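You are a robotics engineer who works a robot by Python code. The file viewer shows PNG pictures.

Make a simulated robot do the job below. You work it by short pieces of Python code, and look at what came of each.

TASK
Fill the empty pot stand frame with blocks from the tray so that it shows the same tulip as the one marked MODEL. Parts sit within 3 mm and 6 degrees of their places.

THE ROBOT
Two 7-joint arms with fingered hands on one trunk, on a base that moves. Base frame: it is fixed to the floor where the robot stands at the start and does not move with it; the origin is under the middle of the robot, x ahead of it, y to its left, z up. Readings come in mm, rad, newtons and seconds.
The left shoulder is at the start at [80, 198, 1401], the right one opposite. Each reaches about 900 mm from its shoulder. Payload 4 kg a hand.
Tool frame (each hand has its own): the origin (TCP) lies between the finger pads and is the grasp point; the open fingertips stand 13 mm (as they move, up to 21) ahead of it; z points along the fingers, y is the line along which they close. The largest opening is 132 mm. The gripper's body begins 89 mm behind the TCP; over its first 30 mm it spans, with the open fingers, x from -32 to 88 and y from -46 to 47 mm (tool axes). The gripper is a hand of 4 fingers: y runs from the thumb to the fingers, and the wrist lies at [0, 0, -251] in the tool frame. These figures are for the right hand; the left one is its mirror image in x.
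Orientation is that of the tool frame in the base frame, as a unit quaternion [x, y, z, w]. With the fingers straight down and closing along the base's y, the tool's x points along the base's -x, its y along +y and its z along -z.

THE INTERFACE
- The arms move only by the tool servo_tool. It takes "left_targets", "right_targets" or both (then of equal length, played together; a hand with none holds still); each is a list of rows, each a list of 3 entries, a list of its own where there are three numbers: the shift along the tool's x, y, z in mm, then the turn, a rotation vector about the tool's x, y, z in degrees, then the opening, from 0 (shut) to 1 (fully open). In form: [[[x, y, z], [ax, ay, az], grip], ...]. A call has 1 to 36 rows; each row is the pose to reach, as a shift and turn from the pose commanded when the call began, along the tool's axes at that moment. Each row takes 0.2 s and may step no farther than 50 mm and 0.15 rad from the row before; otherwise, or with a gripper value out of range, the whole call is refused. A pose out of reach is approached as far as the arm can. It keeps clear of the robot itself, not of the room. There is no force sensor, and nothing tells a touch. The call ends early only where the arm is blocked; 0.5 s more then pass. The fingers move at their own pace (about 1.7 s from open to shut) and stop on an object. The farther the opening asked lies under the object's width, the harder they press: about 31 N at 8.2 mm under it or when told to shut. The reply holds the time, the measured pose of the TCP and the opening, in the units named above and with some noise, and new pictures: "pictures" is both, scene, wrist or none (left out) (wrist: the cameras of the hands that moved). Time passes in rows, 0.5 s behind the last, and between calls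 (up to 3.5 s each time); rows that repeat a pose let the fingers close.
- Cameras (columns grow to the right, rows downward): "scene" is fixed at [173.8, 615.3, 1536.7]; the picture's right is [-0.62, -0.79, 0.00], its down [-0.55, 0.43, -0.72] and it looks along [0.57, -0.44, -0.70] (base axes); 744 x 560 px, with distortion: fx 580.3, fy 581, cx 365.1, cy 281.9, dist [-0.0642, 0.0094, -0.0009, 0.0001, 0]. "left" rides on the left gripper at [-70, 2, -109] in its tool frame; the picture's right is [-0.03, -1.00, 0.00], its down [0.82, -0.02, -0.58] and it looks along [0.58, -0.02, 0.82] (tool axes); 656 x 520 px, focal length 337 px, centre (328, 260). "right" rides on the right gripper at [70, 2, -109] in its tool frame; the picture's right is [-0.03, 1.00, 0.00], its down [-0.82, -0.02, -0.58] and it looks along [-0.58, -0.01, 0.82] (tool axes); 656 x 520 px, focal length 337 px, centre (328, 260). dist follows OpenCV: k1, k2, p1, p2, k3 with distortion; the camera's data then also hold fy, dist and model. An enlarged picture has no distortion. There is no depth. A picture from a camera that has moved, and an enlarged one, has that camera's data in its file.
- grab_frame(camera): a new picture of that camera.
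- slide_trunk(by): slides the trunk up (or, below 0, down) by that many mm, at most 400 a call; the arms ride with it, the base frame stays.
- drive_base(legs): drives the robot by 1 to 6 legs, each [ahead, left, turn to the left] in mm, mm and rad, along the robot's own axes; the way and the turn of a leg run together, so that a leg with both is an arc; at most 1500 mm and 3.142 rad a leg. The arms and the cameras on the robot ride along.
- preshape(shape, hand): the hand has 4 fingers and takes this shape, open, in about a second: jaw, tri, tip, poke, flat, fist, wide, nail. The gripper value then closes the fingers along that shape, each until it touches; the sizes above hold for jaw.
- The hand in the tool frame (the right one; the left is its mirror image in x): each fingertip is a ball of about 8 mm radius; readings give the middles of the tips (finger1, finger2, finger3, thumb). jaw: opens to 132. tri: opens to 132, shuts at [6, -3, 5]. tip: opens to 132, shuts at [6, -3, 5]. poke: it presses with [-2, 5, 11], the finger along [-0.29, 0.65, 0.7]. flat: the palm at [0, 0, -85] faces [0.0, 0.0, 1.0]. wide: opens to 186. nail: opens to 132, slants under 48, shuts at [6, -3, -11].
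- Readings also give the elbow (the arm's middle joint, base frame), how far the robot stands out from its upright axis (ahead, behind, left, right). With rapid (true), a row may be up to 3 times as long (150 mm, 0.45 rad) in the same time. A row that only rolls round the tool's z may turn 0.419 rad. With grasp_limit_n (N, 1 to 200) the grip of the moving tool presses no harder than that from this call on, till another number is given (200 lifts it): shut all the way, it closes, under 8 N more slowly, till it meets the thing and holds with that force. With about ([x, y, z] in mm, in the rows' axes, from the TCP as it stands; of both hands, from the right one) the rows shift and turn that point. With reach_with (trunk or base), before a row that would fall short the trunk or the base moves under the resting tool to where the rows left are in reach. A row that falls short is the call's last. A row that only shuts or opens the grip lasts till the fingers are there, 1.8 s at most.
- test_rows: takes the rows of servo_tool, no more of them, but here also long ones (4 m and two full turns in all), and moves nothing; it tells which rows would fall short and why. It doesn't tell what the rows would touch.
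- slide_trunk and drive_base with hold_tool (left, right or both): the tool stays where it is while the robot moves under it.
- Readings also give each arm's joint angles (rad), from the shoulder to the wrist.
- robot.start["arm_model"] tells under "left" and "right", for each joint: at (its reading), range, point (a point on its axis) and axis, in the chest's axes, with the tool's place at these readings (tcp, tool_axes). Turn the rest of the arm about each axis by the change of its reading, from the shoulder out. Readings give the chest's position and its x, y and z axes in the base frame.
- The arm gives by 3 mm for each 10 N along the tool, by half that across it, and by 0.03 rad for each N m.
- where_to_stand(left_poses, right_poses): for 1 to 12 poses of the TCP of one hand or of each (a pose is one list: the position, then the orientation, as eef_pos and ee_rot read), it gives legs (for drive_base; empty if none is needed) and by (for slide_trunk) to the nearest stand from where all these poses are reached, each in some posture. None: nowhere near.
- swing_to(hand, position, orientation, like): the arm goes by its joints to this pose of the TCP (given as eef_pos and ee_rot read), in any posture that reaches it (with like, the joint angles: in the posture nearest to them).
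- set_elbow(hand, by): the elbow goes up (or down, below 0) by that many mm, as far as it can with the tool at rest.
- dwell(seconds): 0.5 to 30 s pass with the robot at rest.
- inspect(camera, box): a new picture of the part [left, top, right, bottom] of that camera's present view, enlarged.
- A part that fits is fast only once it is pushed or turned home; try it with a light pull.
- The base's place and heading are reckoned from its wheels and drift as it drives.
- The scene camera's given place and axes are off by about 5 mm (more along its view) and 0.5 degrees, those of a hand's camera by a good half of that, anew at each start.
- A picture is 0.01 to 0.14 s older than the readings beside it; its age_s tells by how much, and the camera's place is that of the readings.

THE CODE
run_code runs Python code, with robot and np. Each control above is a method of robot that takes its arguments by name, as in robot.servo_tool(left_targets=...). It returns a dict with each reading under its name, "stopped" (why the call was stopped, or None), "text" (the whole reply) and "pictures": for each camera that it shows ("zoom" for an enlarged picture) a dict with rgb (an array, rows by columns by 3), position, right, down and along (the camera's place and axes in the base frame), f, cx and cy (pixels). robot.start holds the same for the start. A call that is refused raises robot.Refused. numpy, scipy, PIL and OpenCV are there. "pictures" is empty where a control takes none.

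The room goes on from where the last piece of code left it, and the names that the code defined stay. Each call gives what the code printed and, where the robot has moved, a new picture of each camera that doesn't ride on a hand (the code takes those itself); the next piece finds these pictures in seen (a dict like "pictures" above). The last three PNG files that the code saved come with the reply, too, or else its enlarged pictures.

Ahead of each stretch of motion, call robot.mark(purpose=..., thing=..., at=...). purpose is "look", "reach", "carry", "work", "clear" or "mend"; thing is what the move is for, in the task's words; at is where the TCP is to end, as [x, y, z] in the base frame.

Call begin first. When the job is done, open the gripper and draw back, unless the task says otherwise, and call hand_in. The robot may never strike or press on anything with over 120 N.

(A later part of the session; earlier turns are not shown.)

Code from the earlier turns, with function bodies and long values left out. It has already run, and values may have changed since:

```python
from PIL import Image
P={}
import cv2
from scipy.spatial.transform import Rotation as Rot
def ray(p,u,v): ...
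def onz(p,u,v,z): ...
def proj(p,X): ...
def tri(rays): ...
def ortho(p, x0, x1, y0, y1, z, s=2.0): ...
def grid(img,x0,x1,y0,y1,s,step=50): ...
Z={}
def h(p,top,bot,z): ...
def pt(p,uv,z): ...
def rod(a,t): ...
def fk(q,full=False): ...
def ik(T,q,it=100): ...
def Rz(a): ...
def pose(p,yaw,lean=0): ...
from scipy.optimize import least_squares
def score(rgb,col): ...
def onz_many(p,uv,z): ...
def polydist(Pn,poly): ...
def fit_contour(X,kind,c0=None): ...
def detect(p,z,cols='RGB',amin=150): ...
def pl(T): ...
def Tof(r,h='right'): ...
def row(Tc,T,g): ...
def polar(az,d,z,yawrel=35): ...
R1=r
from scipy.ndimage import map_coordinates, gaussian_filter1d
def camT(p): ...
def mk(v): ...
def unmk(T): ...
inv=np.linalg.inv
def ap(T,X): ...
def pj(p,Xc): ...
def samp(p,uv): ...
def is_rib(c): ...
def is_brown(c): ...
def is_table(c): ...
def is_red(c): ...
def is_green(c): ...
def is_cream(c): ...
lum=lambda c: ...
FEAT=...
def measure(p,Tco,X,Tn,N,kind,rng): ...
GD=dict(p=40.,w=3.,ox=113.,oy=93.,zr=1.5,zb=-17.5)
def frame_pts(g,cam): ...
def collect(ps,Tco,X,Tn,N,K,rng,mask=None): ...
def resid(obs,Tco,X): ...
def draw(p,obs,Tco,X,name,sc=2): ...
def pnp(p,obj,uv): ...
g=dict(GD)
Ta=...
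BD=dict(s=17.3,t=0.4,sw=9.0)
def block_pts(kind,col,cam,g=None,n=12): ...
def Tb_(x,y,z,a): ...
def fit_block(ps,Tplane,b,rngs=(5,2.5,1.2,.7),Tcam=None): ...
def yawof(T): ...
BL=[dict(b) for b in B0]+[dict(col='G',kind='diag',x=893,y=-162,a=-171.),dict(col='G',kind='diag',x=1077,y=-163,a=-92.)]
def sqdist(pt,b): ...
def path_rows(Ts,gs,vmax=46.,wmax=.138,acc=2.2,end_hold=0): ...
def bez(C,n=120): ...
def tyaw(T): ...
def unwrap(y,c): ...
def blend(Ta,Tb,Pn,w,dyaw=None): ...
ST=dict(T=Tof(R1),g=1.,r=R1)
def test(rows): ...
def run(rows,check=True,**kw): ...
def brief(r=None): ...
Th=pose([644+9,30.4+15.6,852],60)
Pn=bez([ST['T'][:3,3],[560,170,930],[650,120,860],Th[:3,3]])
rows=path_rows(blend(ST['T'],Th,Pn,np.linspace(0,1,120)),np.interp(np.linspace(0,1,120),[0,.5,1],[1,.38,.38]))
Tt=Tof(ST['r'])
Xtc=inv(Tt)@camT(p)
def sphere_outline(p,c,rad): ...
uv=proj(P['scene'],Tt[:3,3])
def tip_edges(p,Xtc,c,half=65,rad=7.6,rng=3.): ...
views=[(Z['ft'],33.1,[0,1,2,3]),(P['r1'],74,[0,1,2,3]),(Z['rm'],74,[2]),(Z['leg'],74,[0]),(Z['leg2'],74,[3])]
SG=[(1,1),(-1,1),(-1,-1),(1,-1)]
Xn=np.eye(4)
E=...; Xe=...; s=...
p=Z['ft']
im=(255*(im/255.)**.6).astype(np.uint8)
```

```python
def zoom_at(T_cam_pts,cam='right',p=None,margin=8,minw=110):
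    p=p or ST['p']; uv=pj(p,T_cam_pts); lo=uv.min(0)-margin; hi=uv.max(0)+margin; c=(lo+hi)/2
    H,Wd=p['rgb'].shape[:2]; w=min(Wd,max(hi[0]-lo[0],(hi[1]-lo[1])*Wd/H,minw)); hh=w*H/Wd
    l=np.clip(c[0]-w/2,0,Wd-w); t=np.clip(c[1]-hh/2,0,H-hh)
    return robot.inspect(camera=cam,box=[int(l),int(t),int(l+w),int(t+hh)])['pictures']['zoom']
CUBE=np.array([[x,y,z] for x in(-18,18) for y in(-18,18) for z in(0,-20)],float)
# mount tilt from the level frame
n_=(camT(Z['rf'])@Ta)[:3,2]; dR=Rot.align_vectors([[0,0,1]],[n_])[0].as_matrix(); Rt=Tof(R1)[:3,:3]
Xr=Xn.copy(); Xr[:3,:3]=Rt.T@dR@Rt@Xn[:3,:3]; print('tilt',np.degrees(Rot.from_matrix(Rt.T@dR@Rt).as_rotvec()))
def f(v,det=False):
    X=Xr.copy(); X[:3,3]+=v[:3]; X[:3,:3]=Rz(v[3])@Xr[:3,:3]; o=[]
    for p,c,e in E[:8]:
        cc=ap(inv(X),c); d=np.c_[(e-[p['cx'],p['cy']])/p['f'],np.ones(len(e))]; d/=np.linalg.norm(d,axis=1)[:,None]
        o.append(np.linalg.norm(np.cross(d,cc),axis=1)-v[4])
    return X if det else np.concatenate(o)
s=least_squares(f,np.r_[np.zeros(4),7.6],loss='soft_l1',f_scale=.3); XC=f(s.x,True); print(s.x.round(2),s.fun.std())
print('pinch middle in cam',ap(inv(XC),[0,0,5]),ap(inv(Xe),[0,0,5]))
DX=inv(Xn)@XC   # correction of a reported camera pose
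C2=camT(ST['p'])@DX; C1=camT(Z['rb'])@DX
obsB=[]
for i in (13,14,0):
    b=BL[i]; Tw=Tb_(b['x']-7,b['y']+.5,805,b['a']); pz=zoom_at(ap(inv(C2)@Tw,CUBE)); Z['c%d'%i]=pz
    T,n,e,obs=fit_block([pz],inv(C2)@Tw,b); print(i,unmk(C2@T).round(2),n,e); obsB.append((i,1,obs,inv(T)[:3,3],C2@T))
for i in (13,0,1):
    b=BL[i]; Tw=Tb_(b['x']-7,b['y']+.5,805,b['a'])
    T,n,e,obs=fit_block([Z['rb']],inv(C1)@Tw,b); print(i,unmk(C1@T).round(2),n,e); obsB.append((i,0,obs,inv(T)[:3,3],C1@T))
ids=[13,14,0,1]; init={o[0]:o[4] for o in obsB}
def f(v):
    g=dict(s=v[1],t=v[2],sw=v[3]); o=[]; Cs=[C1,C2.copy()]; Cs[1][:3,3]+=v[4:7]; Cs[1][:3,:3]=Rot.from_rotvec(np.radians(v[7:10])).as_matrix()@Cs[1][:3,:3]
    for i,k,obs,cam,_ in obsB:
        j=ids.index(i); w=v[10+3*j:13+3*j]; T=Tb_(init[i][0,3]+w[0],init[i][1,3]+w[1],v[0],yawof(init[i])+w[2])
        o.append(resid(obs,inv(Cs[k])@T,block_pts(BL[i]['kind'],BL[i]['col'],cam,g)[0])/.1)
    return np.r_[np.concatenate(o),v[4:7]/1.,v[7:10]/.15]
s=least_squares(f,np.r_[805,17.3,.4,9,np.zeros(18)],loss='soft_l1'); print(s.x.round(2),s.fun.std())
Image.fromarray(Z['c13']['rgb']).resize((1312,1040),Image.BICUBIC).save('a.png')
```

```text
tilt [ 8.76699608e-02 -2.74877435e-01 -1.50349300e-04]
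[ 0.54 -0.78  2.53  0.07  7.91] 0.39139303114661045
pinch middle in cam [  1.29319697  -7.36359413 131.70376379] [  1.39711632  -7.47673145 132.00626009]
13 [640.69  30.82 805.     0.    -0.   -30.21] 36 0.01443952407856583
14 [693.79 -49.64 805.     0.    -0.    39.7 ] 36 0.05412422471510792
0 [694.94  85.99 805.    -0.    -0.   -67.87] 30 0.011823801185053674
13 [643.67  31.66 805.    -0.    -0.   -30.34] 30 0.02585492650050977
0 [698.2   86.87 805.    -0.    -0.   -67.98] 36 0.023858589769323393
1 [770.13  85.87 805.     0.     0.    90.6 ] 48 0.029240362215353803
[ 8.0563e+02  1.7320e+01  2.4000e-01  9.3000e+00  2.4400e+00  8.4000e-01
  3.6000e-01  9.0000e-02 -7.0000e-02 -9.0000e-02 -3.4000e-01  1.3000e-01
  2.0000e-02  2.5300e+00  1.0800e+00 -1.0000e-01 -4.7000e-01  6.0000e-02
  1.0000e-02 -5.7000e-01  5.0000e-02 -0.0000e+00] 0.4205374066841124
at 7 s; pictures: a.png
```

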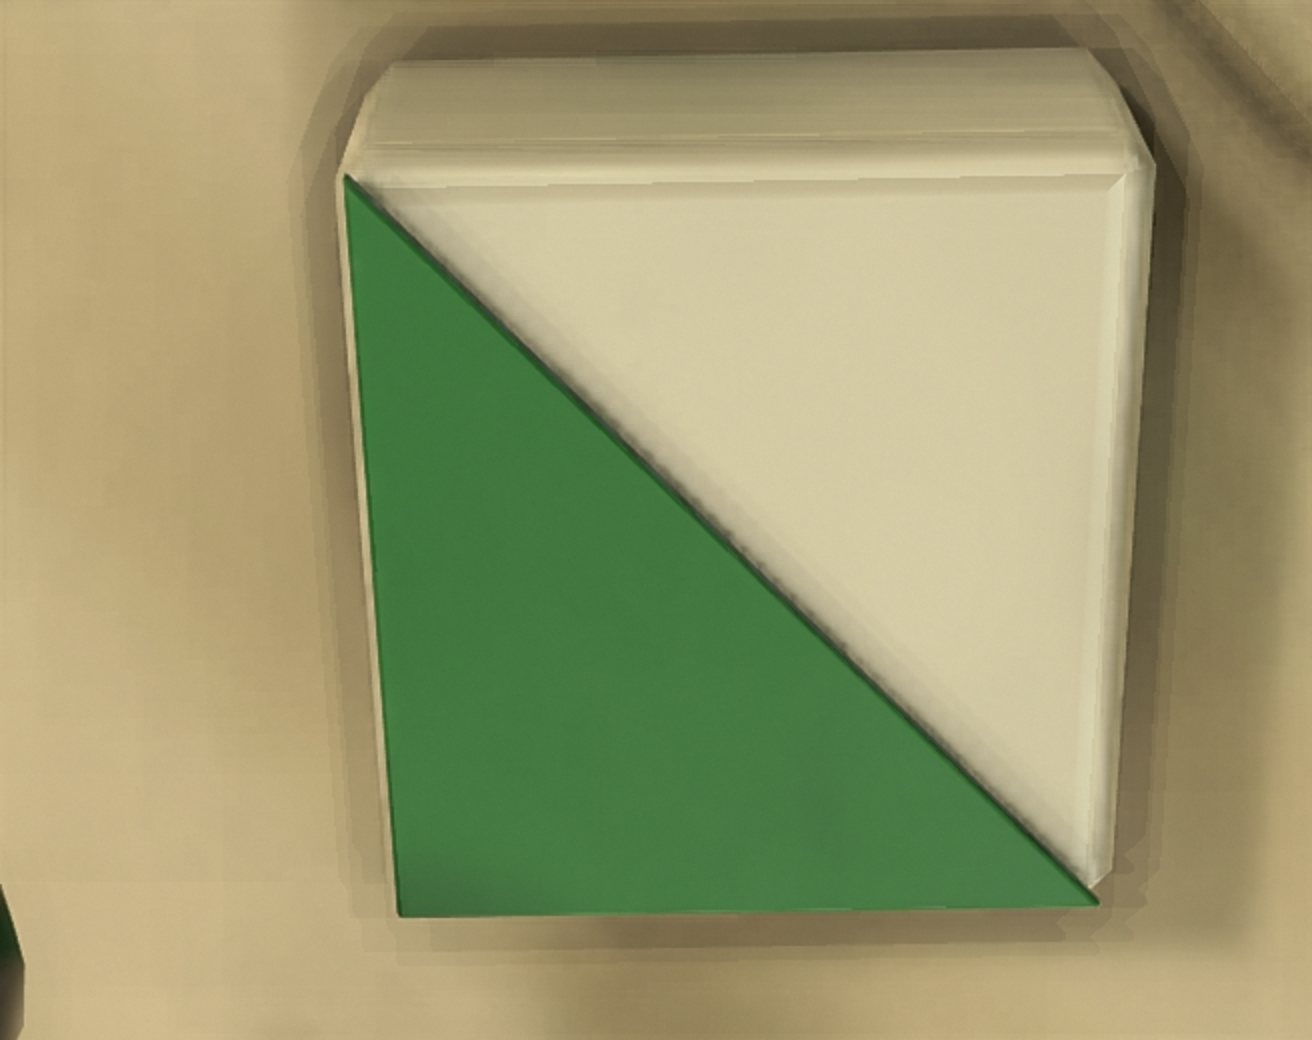

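```python
BD.update(s=17.3,t=0.3,sw=9.3); GD.update(g)
def asp(p,C):
    q=dict(p); q.update(position=C[:3,3],right=C[:3,0],down=C[:3,1],along=C[:3,2]); return q
C2b=C2.copy(); C2b[:3,3]+=[2.44,.84,.36]
ims=[]
for z in (785,792,799):
    a=ortho(asp(P['r1'],C1),570,700,-40,120,z,3.); b=ortho(asp(ST['p'],C2b),570,700,-40,120,z,3.); ims.append(np.vstack([a,b]))
Image.fromarray(np.hstack(ims)).save('a.png')
Z['rim']=robot.inspect(camera='scene', box=[405,285,485,345])['pictures']['zoom']
Image.fromarray(Z['rim']['rgb']).resize((1488,1128),Image.BICUBIC).save('b.png')
```

```text
at 7 s; pictures: a.png, b.png
```

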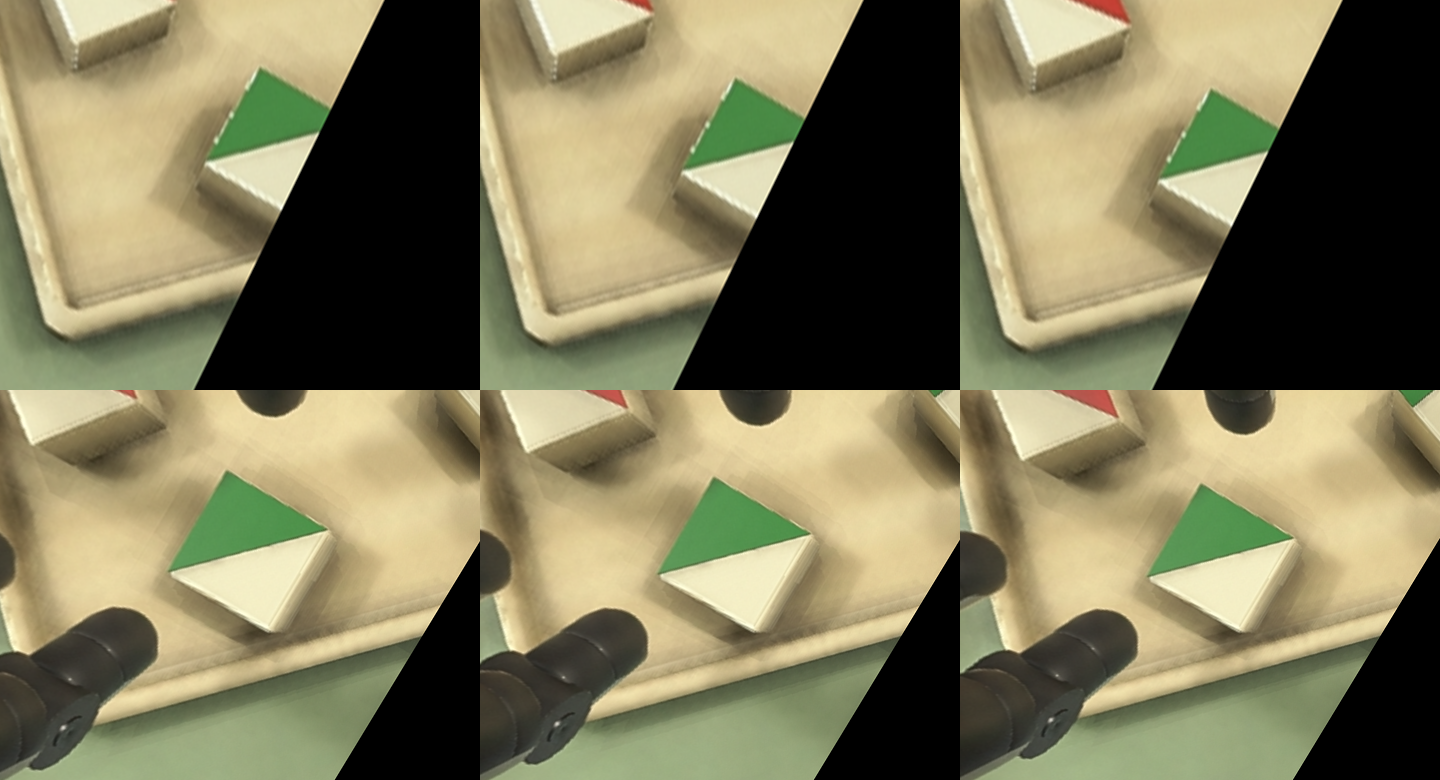

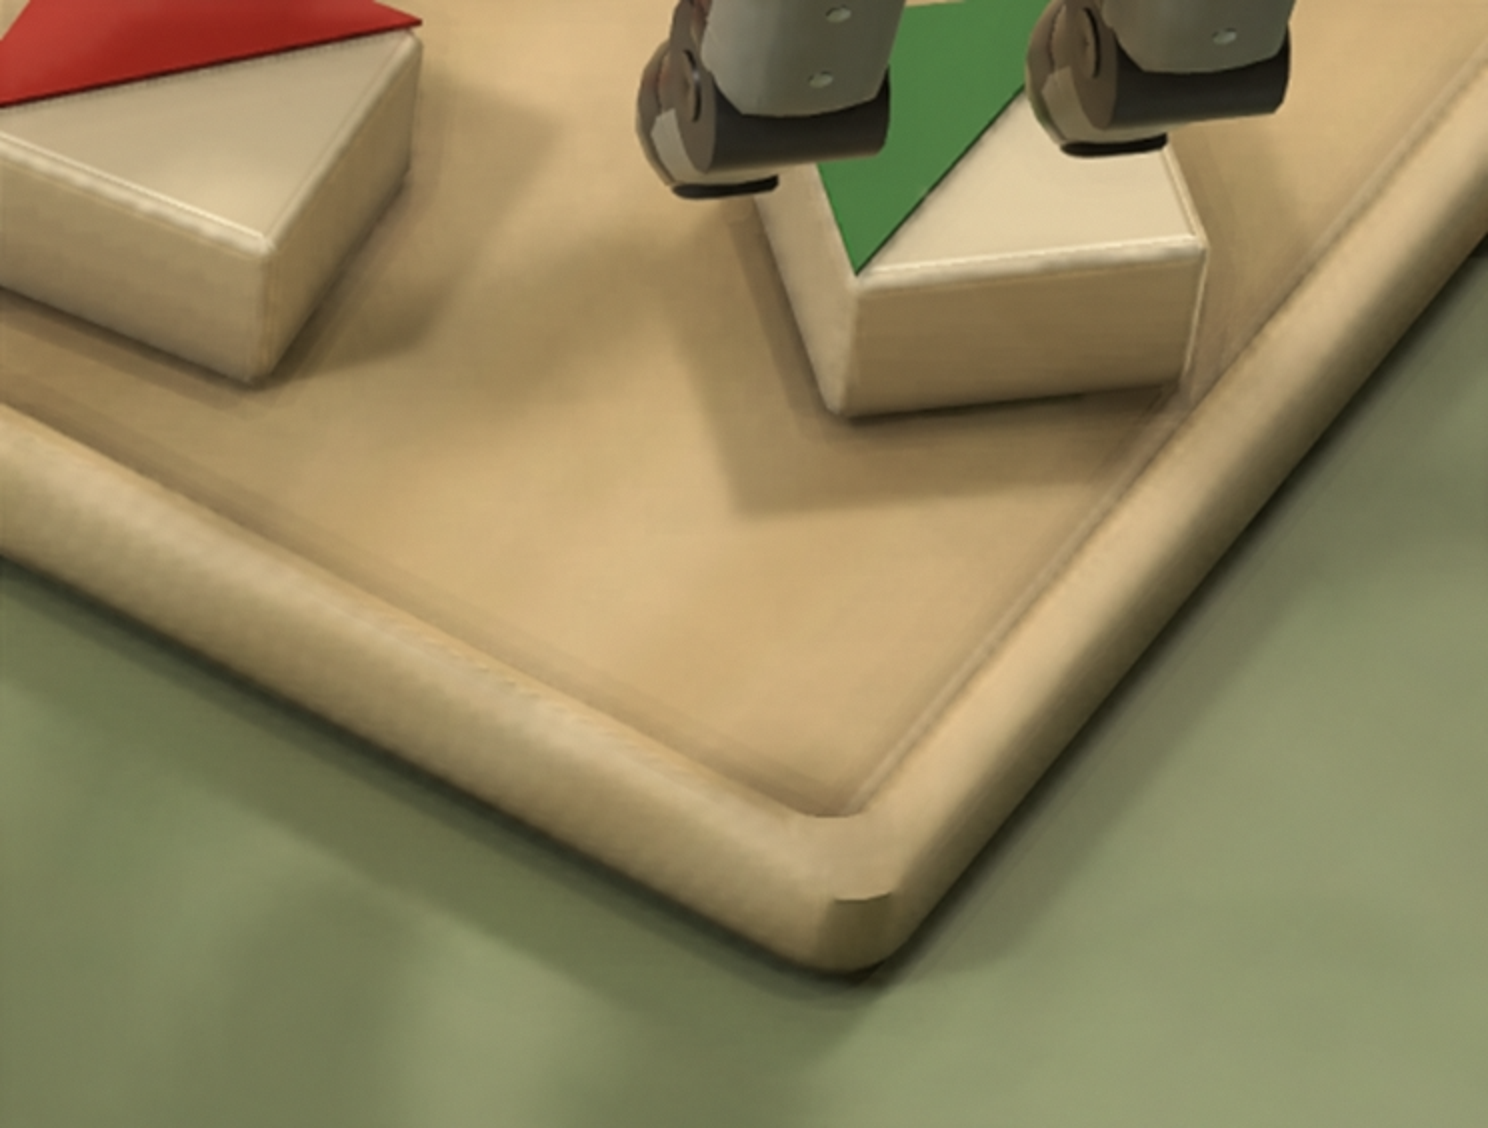

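```python
print(h(Z['rim'],(862,896),(850,972),790), h(Z['rim'],(857,272),(846,418),801))
Z['rim2']=robot.inspect(camera='scene', box=[255,205,335,265])['pictures']['zoom']
Image.fromarray(Z['rim2']['rgb']).resize((1488,1128),Image.BICUBIC).save('b.png')
Z['rim3']=robot.inspect(camera='scene', box=[365,120,445,180])['pictures']['zoom']
Image.fromarray(Z['rim3']['rgb']).resize((1488,1128),Image.BICUBIC).save('a.png')
```

```text
10.7 20.0
at 7 s; pictures: b.png, a.png
```

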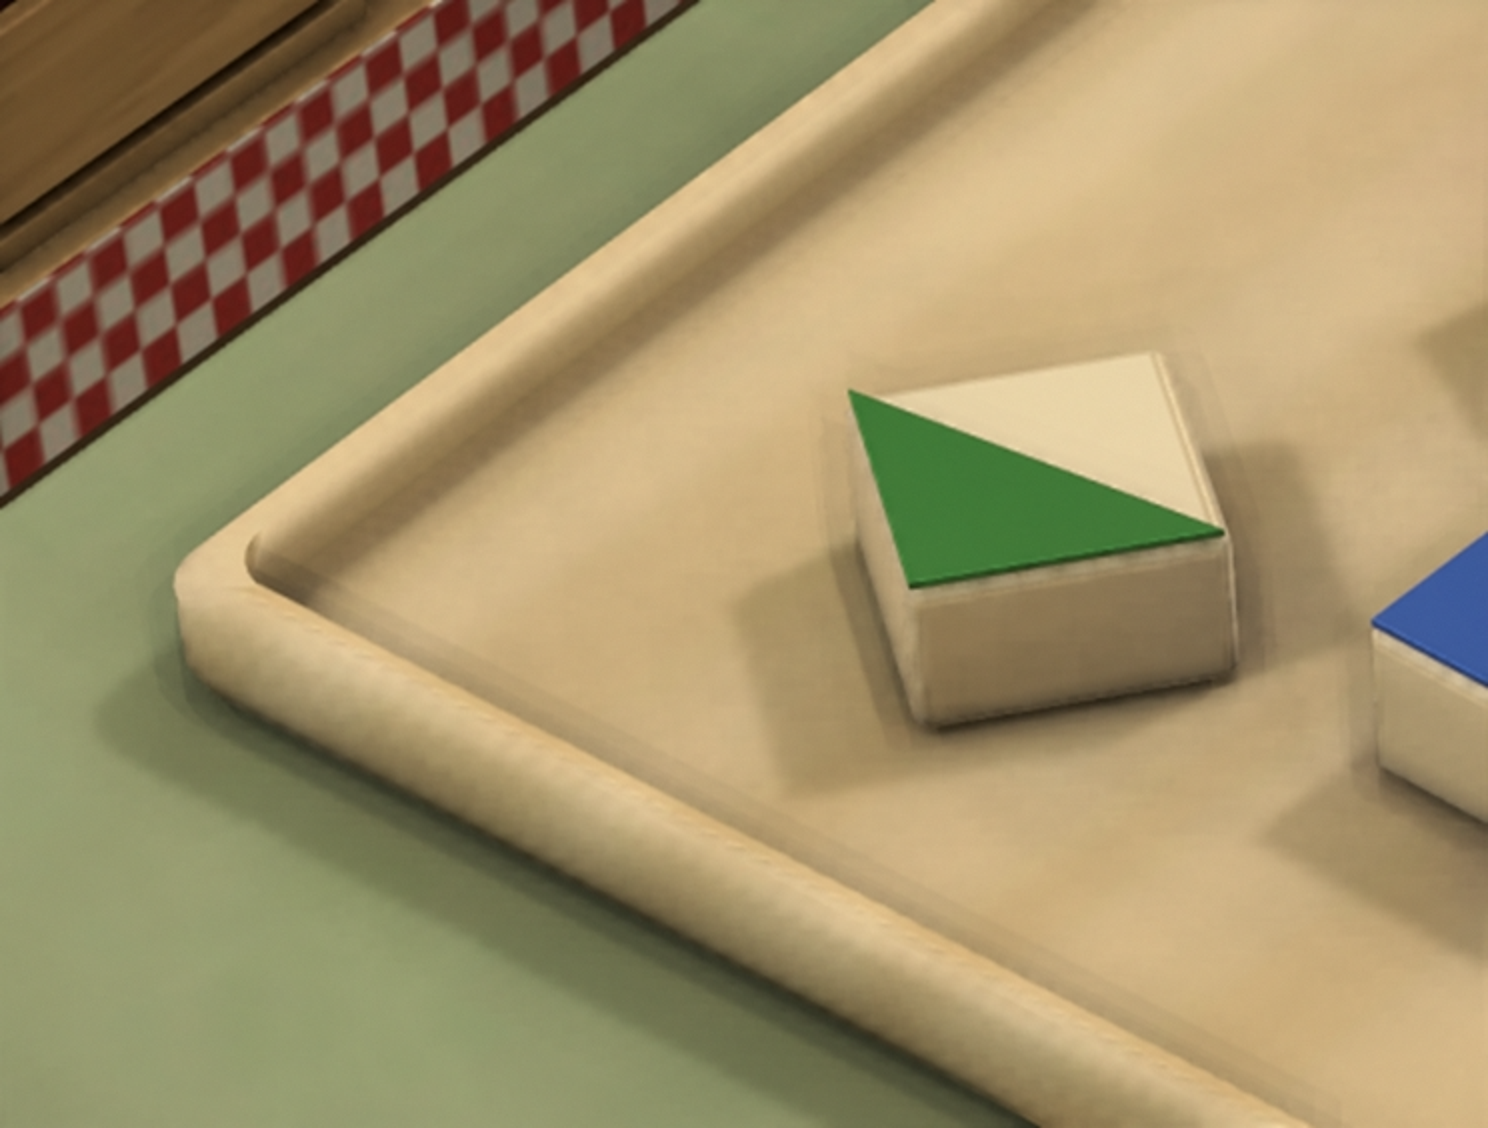

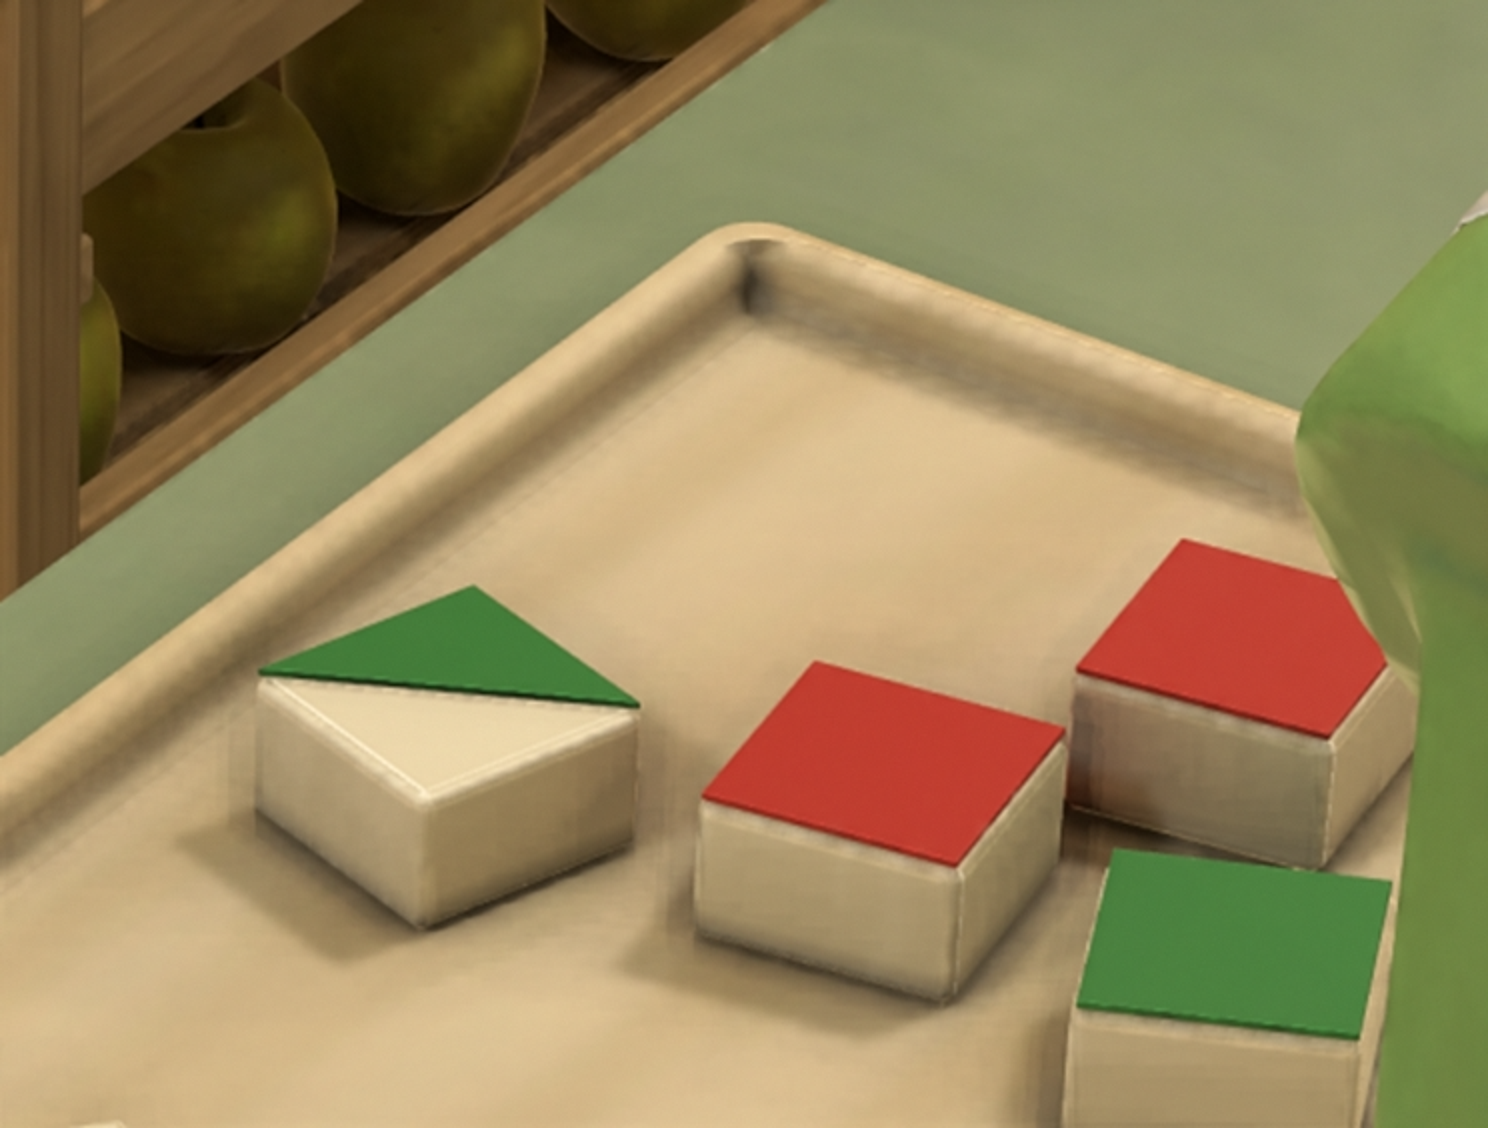

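```python
def camW(): return camT(ST['p'])@DX          # corrected camera pose (reported)
def toolW(): return camW()@inv(XC)
def locate(b,Tw,rngs=(6,3,1.2,.6),show=None):
    """block lying level: fit x,y,z,yaw in the reported camera's world"""
    C=camW(); pz=zoom_at(ap(inv(C)@Tw,CUBE),margin=14); T=Tw.copy()
    for rng in rngs:
        M=block_pts(b['kind'],b['col'],(inv(T)@C)[:3,3]); obs=collect([pz],inv(C)@T,*M,rng)
        zw=1. if rng>2 else .01
        s=least_squares(lambda v:np.r_[resid(obs,inv(C)@T@Tb_(*v),M[0]),v*[.005,.005,zw,.005]],np.zeros(4),loss='soft_l1',f_scale=.2)
        T=T@Tb_(*s.x)
    if show: draw(pz,obs,inv(C)@T,M[0],show,1)
    return T,len(s.fun)-4,len(M[0]),s.fun[:-4].std()
def grasp_target(Tb,d):
    """commanded pose that puts the pinch on the block; also the block's pose in the tool"""
    Tt=toolW(); dy=(yawof(Tb)-tyaw(Tt)+45)%90-45
    goal=Tb[:3,3]+[0,0,5-d-.3]; dp=goal-Tt[:3,3]
    Tg=ST['T'].copy(); Tg[:3,3]+=dp; Tg[:3,:3]=Rz(dy)@Tg[:3,:3]
    return Tg,dp,dy
def descend_rows(Tg,g,v=22.,low=None):
    a=ST['T'][:3,3]; b=Tg[:3,3]; t=np.linspace(0,1,60); w=np.clip(t/.6,0,1); w=w*w*(3-2*w)
    Pn=np.c_[a[:2]+(b-a)[:2]*w[:,None],a[2]+(b[2]-a[2])*t]
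    return path_rows(blend(ST['T'],Tg,Pn,w),g,vmax=v,acc=1.6)
b=BL[13]
Tb,n,N,e=locate(b,Tb_(640.7,30.8,805,b['a'])); print(unmk(Tb).round(2),n,N,e)
Tg,dp,dy=grasp_target(Tb,1.7); print(dp.round(2),round(dy,2))
rows=descend_rows(Tg,43/132); print(len(rows),test(rows))
robot.mark(purpose='reach',thing='green half block',at=Tg[:3,3].round(1).tolist())
run(rows); brief()
Tb2,n,N,e=locate(b,Tb,show='b.png'); print(unmk(Tb2).round(2),n,N,e); print('block in tool',unmk(inv(toolW())@Tb2)[:3].round(2),grasp_target(Tb2,1.7)[1:])
Image.fromarray(ST['p']['rgb']).resize((1312,1040),Image.BICUBIC).save('a.png')
```

```text
[640.66  30.79 805.09   0.     0.   -30.22] 36 36 0.011391661677432085
[-11.63 -15.48 -41.39] -0.55
4 every row is in reach
t 8.2 pos [641.7, 30.0, 810.2] err [ 0.3 -0.5 -0.4] w 42.9 tips [[17.7, 28.6, 5.5], [-17.3, 28.6, 5.1], [-17.9, -28.4, 4.8], [17.2, -29.2, 5.5]] q [0.442, -0.724, 0.723, 1.602, 2.503, 1.953, 0.595] trunk [252.1, -108.7, 1384.0]
[641.06  30.61 806.61   0.     0.   -30.23] 36 36 0.014418702695338582
block in tool [-0.35 -0.11  3.61] (array([ 0.25891323,  0.24539235, -0.61243915]), np.float64(-0.026851087329248458))
at 8 s; pictures: scene, b.png, a.png
```

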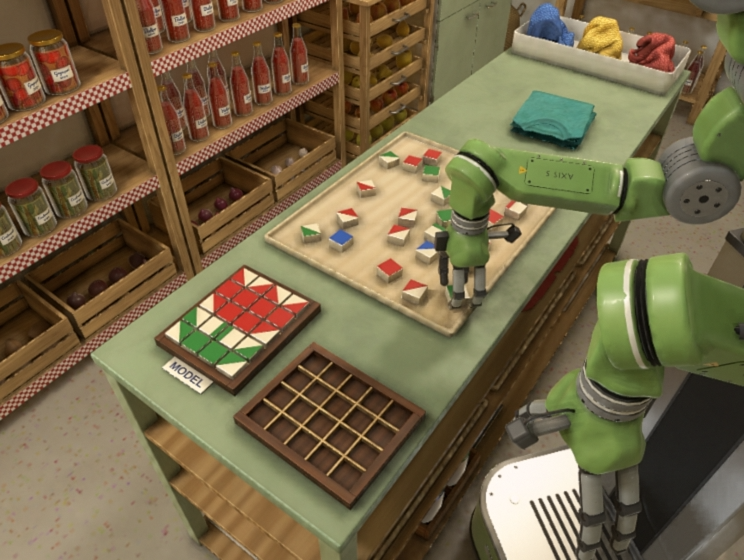

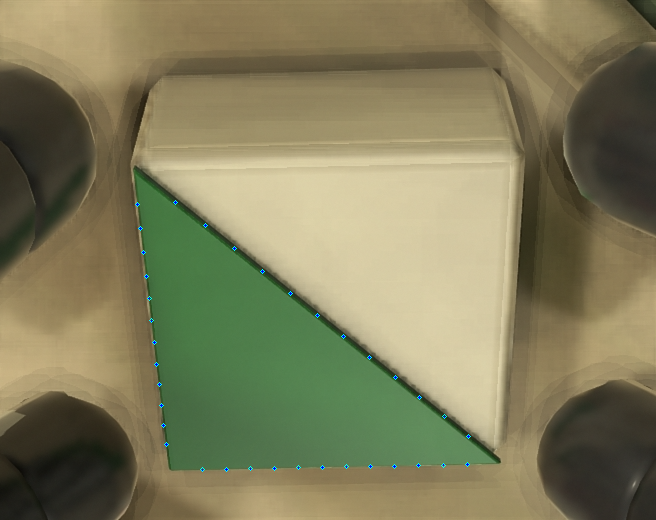

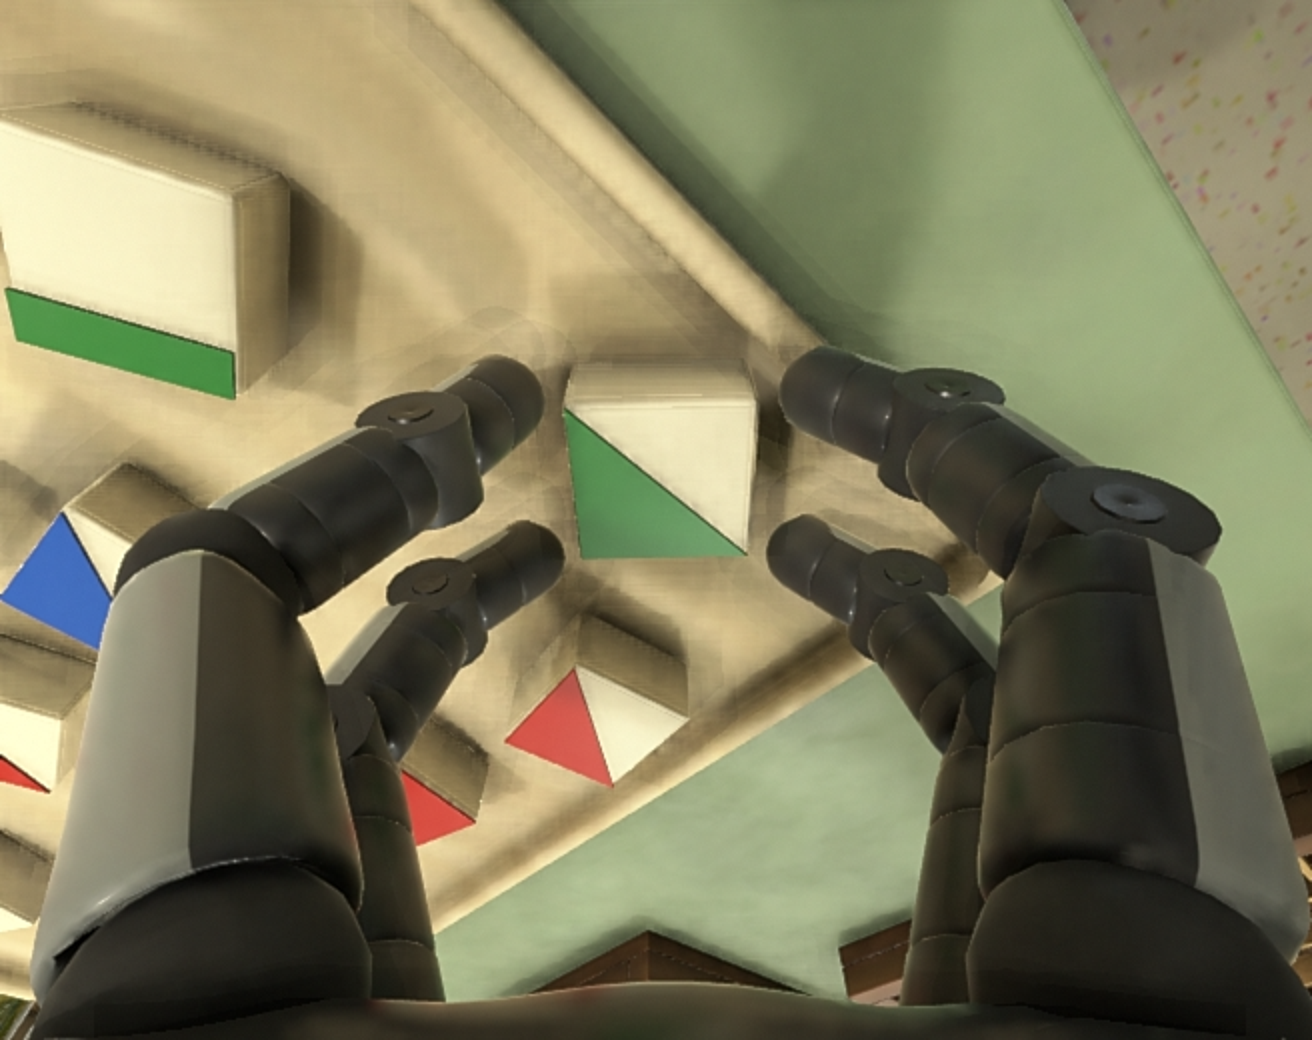

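```python
run([(ST['T'],32.5/132)],grasp_limit_n=14); brief()
Tb3,n,N,e=locate(b,Tb2,show='b.png'); print(unmk(Tb3).round(2),n,N,e); print('block in tool',unmk(inv(toolW())@Tb3)[:3].round(2),grasp_target(Tb3,1.7)[1:])
uv=proj(P['scene'],ST['T'][:3,3]+[8,0,-5])
Z['fs']=robot.inspect(camera='scene', box=[int(uv[0]-45),int(uv[1]-38),int(uv[0]+45),int(uv[1]+30)])['pictures']['zoom']
Image.fromarray(Z['fs']['rgb']).resize((1488,1128),Image.BICUBIC).save('a.png')
```

```text
t 9.3 pos [641.5, 29.8, 810.0] err [ 0.1 -0.7 -0.6] w 34.7 tips [[17.2, 23.2, 4.0], [-18.5, 22.6, 3.9], [-17.3, -22.9, 4.8], [18.5, -23.6, 3.5]] q [0.442, -0.724, 0.721, 1.602, 2.503, 1.953, 0.595] trunk [252.1, -108.8, 1383.9]
[641.21  30.85 807.78   0.     0.   -30.13] 35 36 0.022788650580910837
block in tool [-0.75 -0.13  2.15] (array([0.48007507, 0.58561653, 0.84425141]), np.float64(0.05399716556252088))
at 9 s; pictures: scene, b.png, a.png
```

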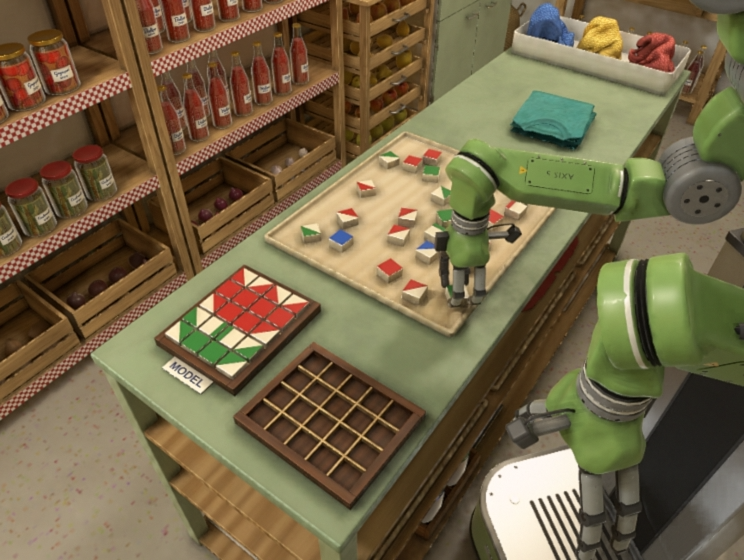

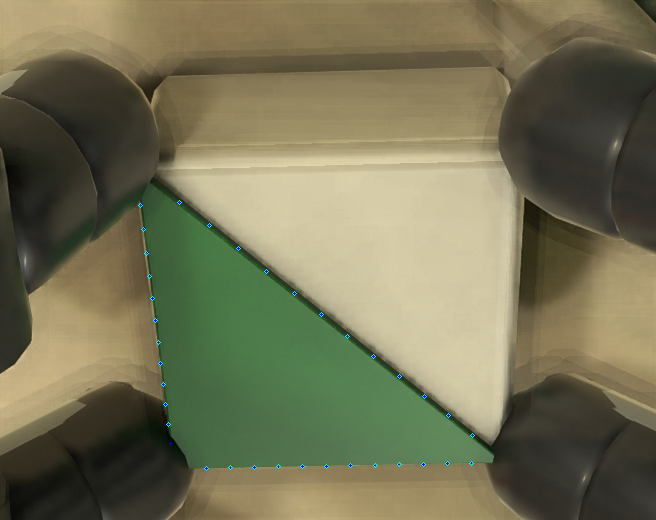

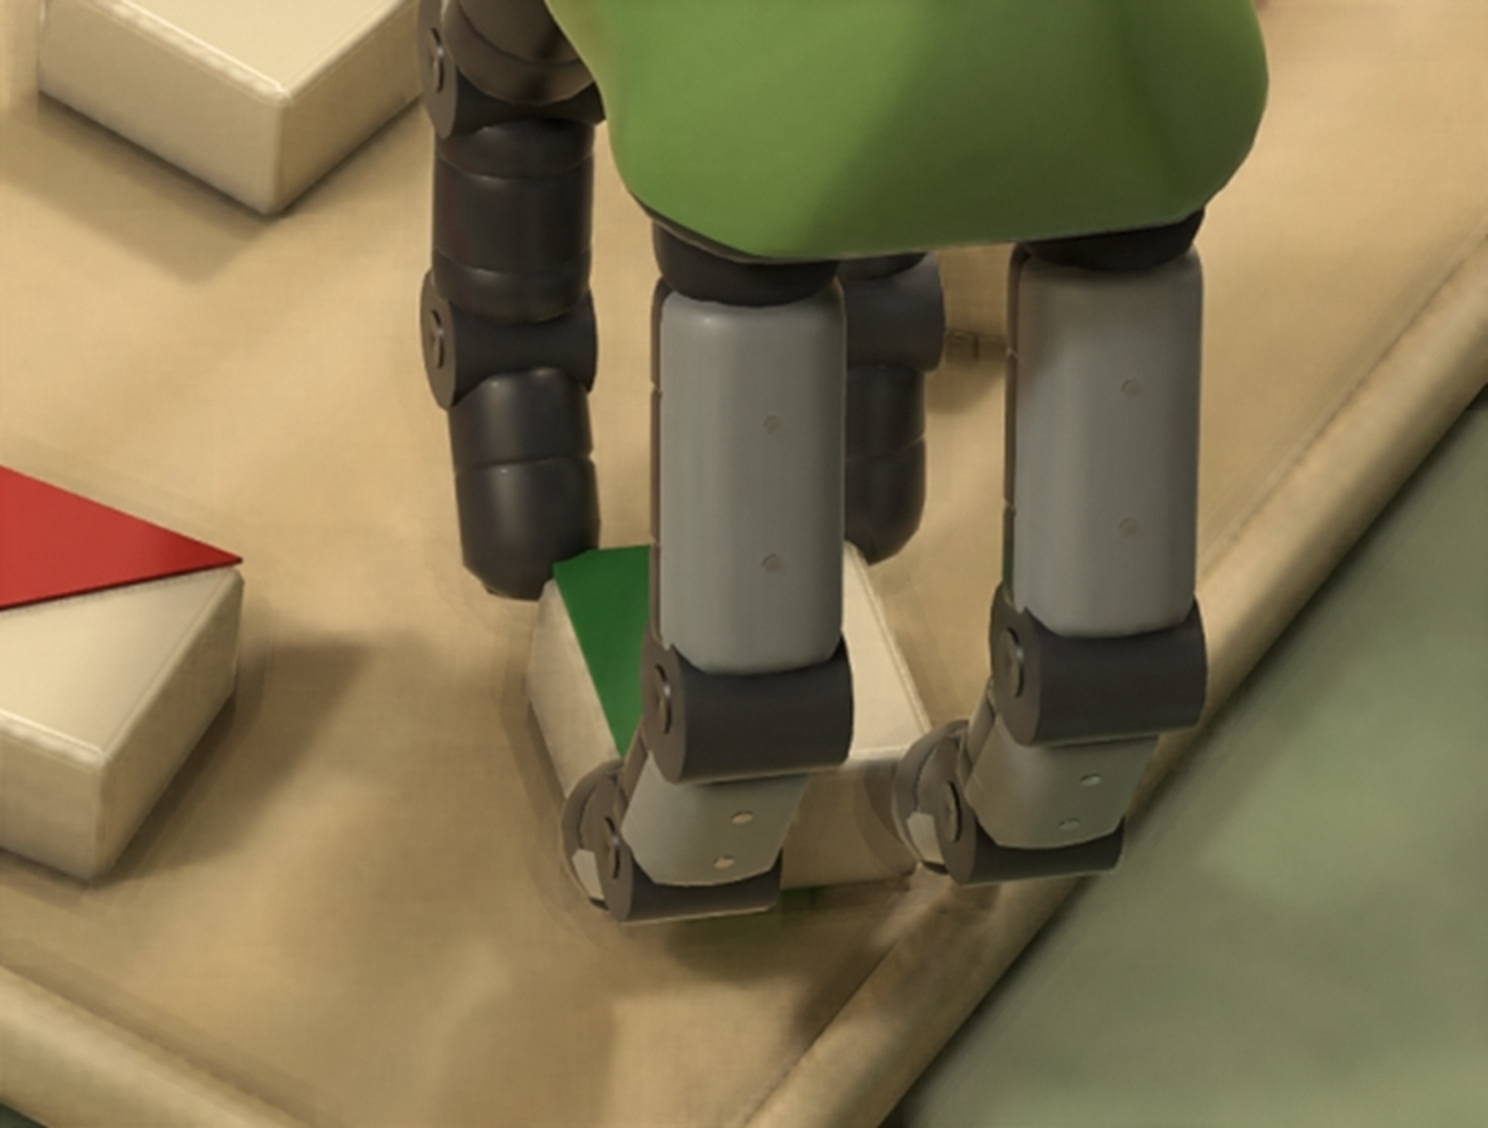

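```python
TF=camT(Z['rf'])@DX@Ta; TF=Tb_(*TF[:3,3],yawof(TF)); print(unmk(TF))
def cellT(r,c,a=0): return Tb_(80-40*(r-1),60-40*(c-1),0,a)
TARGET={(1,1):('R','diag',90),(1,2):('R','diag',180),(1,3):('R','diag',90),(1,4):('R','diag',180),
 (2,1):('R','full',0),(2,2):('R','full',0),(2,3):('R','full',0),(2,4):('R','full',0),
 (3,1):('R','diag',270),(3,2):('R','full',0),(3,3):('R','full',0),(3,4):('R','diag',0),
 (4,1):('G','diag',90),(4,2):('G','stripe',-90),(4,3):('G','stripe',90),(4,4):('G','diag',180),
 (5,1):('G','diag',270),(5,2):('G','full',0),(5,3):('G','full',0),(5,4):('G','diag',0)}
def smooth(t): t=np.clip(t,0,1); return t*t*(3-2*t)
def transfer(Ta_,Tb_2,ztop,dyaw=None,bulge=0.,up=14.,down=6.,n=160):
    """rise, travel, sink; corners rounded. up/down: straight vertical part at the ends"""
    a=Ta_[:3,3]; b=Tb_2[:3,3]; L=np.linalg.norm((b-a)[:2]); e=(b-a)[:2]/L
    nrm=np.array([-e[1],e[0]]); nrm*=np.sign(nrm@((a+b)[:2]/2-SHW))
    la=min(45,L/3); lb=min(35,L/3); za=min(a[2]+up,ztop); zb=min(b[2]+down,ztop)
    prof=np.vstack([np.linspace([0,a[2]],[0,za],8)[:-1],bez([[0,za],[0,ztop],[la,ztop]],30)[:-1],np.linspace([la,ztop],[L-lb,ztop],n-74)[:-1],bez([[L-lb,ztop],[L,ztop],[L,zb]],30)[:-1],np.linspace([L,zb],[L,b[2]],10)])
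    w=prof[:,0]/L
    Pn=np.c_[a[:2]+np.outer(prof[:,0],e)+np.outer(4*w*(1-w)*bulge,nrm),prof[:,1]]
    vm=np.interp(np.minimum(prof[:,0],L-prof[:,0]),[0,25],[20,47])
    return blend(Ta_,Tb_2,Pn,w,dyaw),w,vm
SHW=np.array([252.3,-108.9])+Rz(65.6)[:2,:2]@[79,-197.6]
def plan_transfer(Tg,ztop,g,dyaw=None,pre=[],**kw):
    for bul in (0,15,30,45,60,80,100,125,150):
        Ts,w,vm=transfer(ST['T'],Tg,ztop,dyaw,bul,**kw)
        rows=path_rows(Ts,0,vmax=vm,acc=1.8); rows=pre+[(T,g) for T,_ in rows]
        t=test(rows)
        if t.startswith('every'): return rows,bul
    raise RuntimeError(t)
HB=inv(toolW())@Tb3   # block in the tool
cell=(5,4)
Tg=pose((TF@cellT(*cell))[:3,3]+[0,0,12+20.3+2.2+1.5],yawof(TF)+90)
print('block yaw at cell',yawof(Tg@HB)-yawof(TF))
rows,bul=plan_transfer(Tg,847,ST['g']); print(len(rows),bul)
robot.mark(purpose='carry',thing='green half block',at=(Tg[:3,3]-[0,0,20]).round(1).tolist())
run(rows); brief()
Image.fromarray(ST['p']['rgb']).resize((1312,1040),Image.BICUBIC).save('a.png')
```

```text
[583.67913456 360.82637337 797.52648941   0.           0.
  14.12611724]
block yaw at cell 0.053997337956111835
10 0
t 11.8 pos [521.9, 282.3, 832.7] err [ 1.2 -0.8 -0.8] w 34.0 tips [[17.2, 23.2, 4.0], [-17.5, 24.0, 5.2], [-18.1, -24.1, 5.0], [18.8, -24.0, 4.6]] q [-0.288, -0.117, 0.661, 1.133, 2.442, 2.07, 0.483] trunk [252.7, -108.4, 1379.2]
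at 12 s; pictures: scene, a.png
```

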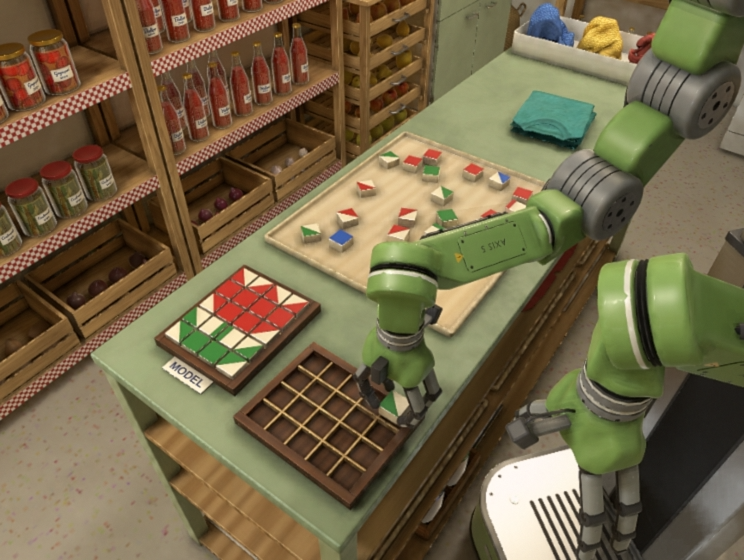

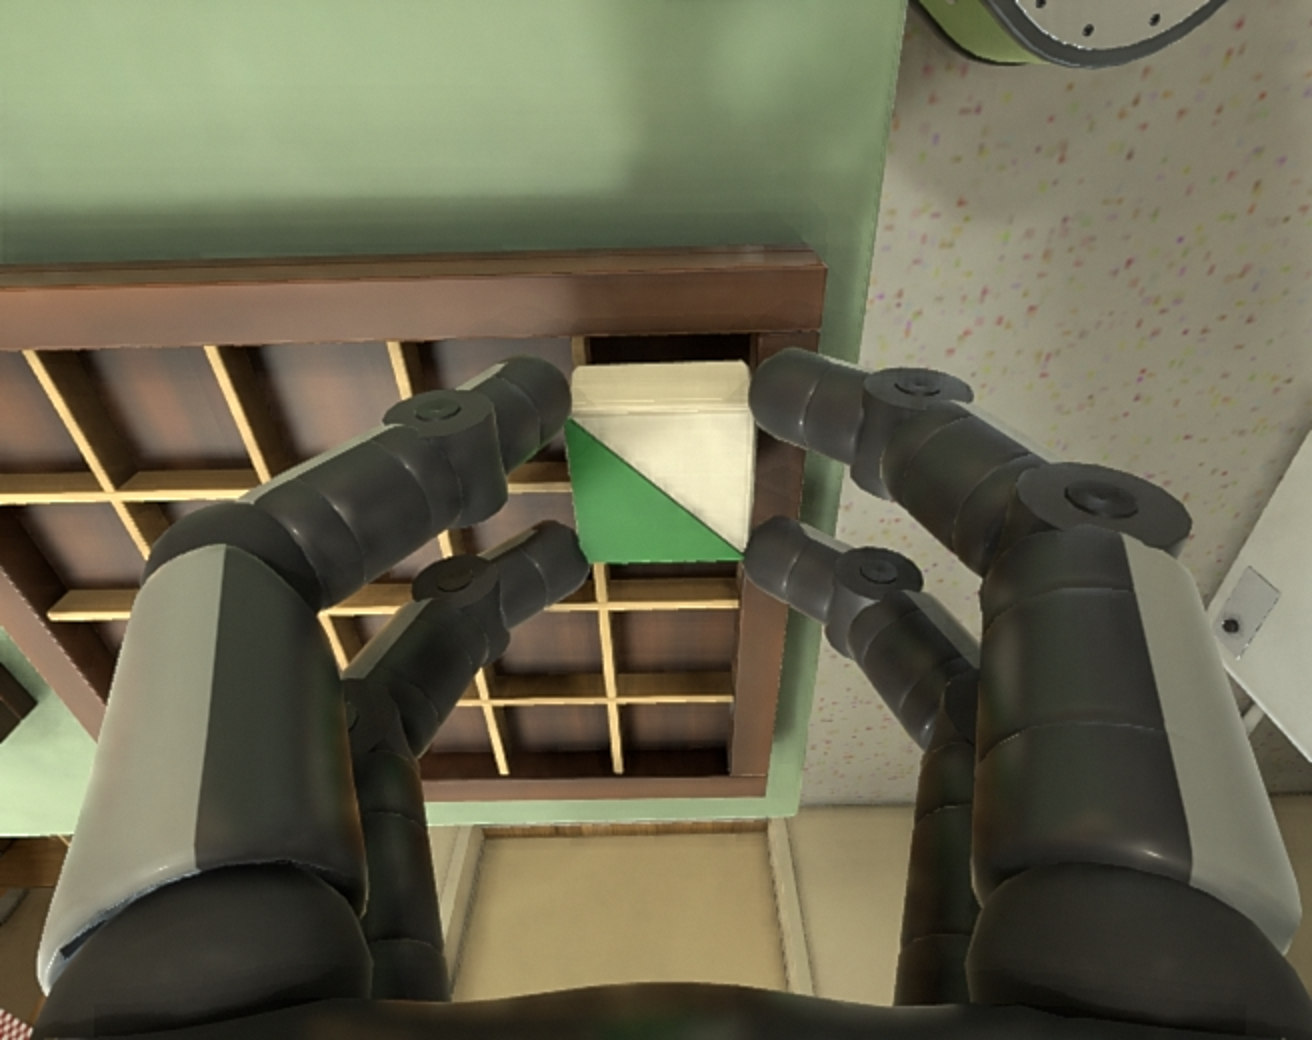

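```python
BD.update(hw=18.,H=20.3,rb=1.5)
def body_pts(kind,cam,g=None,n=10):
    """silhouette of the rounded body edges"""
    g=g or BD; X=[];Tn=[];N=[];tag=[]
    for k,nn in enumerate([np.array(a,float) for a in([1,0,0],[0,1,0],[-1,0,0],[0,-1,0])]):
        t=np.array([-nn[1],nn[0],0]); near=cam@nn>22
        if not near and (kind=='full' or (kind=='diag' and k<2) or (kind=='stripe' and k==0)): continue
        for f in np.linspace(-11,11,n) if (near or kind!='stripe' or k==2) else np.linspace(-11,4,n)*t[0]:
            c=nn*(g['hw']-g['rb'])+t*f+[0,0,(-g['H']+g['rb']) if near else -.3-g['rb']]
            m=np.cross(t,c-cam); m/=np.linalg.norm(m); m*=np.sign(m@nn)
            X.append(c+m*g['rb']);Tn.append(t);N.append(m);tag.append(near)
    return np.array(X).reshape(-1,3),np.array(Tn).reshape(-1,3),np.array(N).reshape(-1,3),np.array(['C']*len(X)),np.array(tag)
FEAT['C']=(lambda c:lum(c), lambda c:(c[...,0]>85)&(c[...,1]>0.82*c[...,0])&(c[...,2]>0.52*c[...,0])&(c[...,1]<1.05*c[...,0]), lambda c:c[...,0]>-1, 12)
for i in (13,14,0):
    b=BL[i]; pz=Z['c%d'%i]; T=init[i] if i==14 else [o[4] for o in obsB if o[0]==i and o[1]==1][0]
    T=inv(C2)@T; M=block_pts(b['kind'],b['col'],inv(T)[:3,3]); obs=collect([pz],T,*M,.6)
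    s=least_squares(lambda v:resid(obs,T@Tb_(*v),M[0]),np.zeros(4),loss='soft_l1',f_scale=.2); T=T@Tb_(*s.x)
    s6=least_squares(lambda v:resid(obs,T@mk(v),M[0]),np.zeros(6),loss='soft_l1',f_scale=.2)
    Mb=body_pts(b['kind'],inv(T)[:3,3]); ob=collect([pz],T,*Mb[:4],1.5); r_=resid(ob,T,Mb[0]); idx=ob[0][1]
    print(i,unmk(C2@T).round(2),'6dof',s6.x.round(2),[(k,Mb[4][k*10],np.median(r_[idx//10==k]).round(2),(idx//10==k).sum()) for k in np.unique(idx//10)])
    if i==13: draw(pz,ob,T,Mb[0],'a.png')
```

```text
13 [640.65  30.77 805.14   0.     0.   -30.21] 6dof [-0.06 -0.12  0.56 -0.95  0.04 -0.1 ] [(np.int64(0), np.False_, np.float64(0.02), np.int64(10)), (np.int64(1), np.True_, np.float64(-0.26), np.int64(10))]
14 [693.71 -49.48 805.3    0.    -0.    39.7 ] 6dof [ 0.07 -0.08 -0.13 -0.2   0.33 -0.07] [(np.int64(0), np.True_, np.float64(-0.2), np.int64(10)), (np.int64(1), np.True_, np.float64(-0.1), np.int64(4)), (np.int64(2), np.False_, np.float64(0.75), np.int64(9))]
0 [694.51  85.51 805.72  -0.     0.   -67.89] 6dof [ 0.04 -0.08  0.13 -0.11  0.02 -0.  ] [(np.int64(0), np.True_, np.float64(0.02), np.int64(10)), (np.int64(1), np.False_, np.float64(0.49), np.int64(10)), (np.int64(2), np.True_, np.float64(-0.1), np.int64(10))]
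at 12 s; pictures: a.png
```

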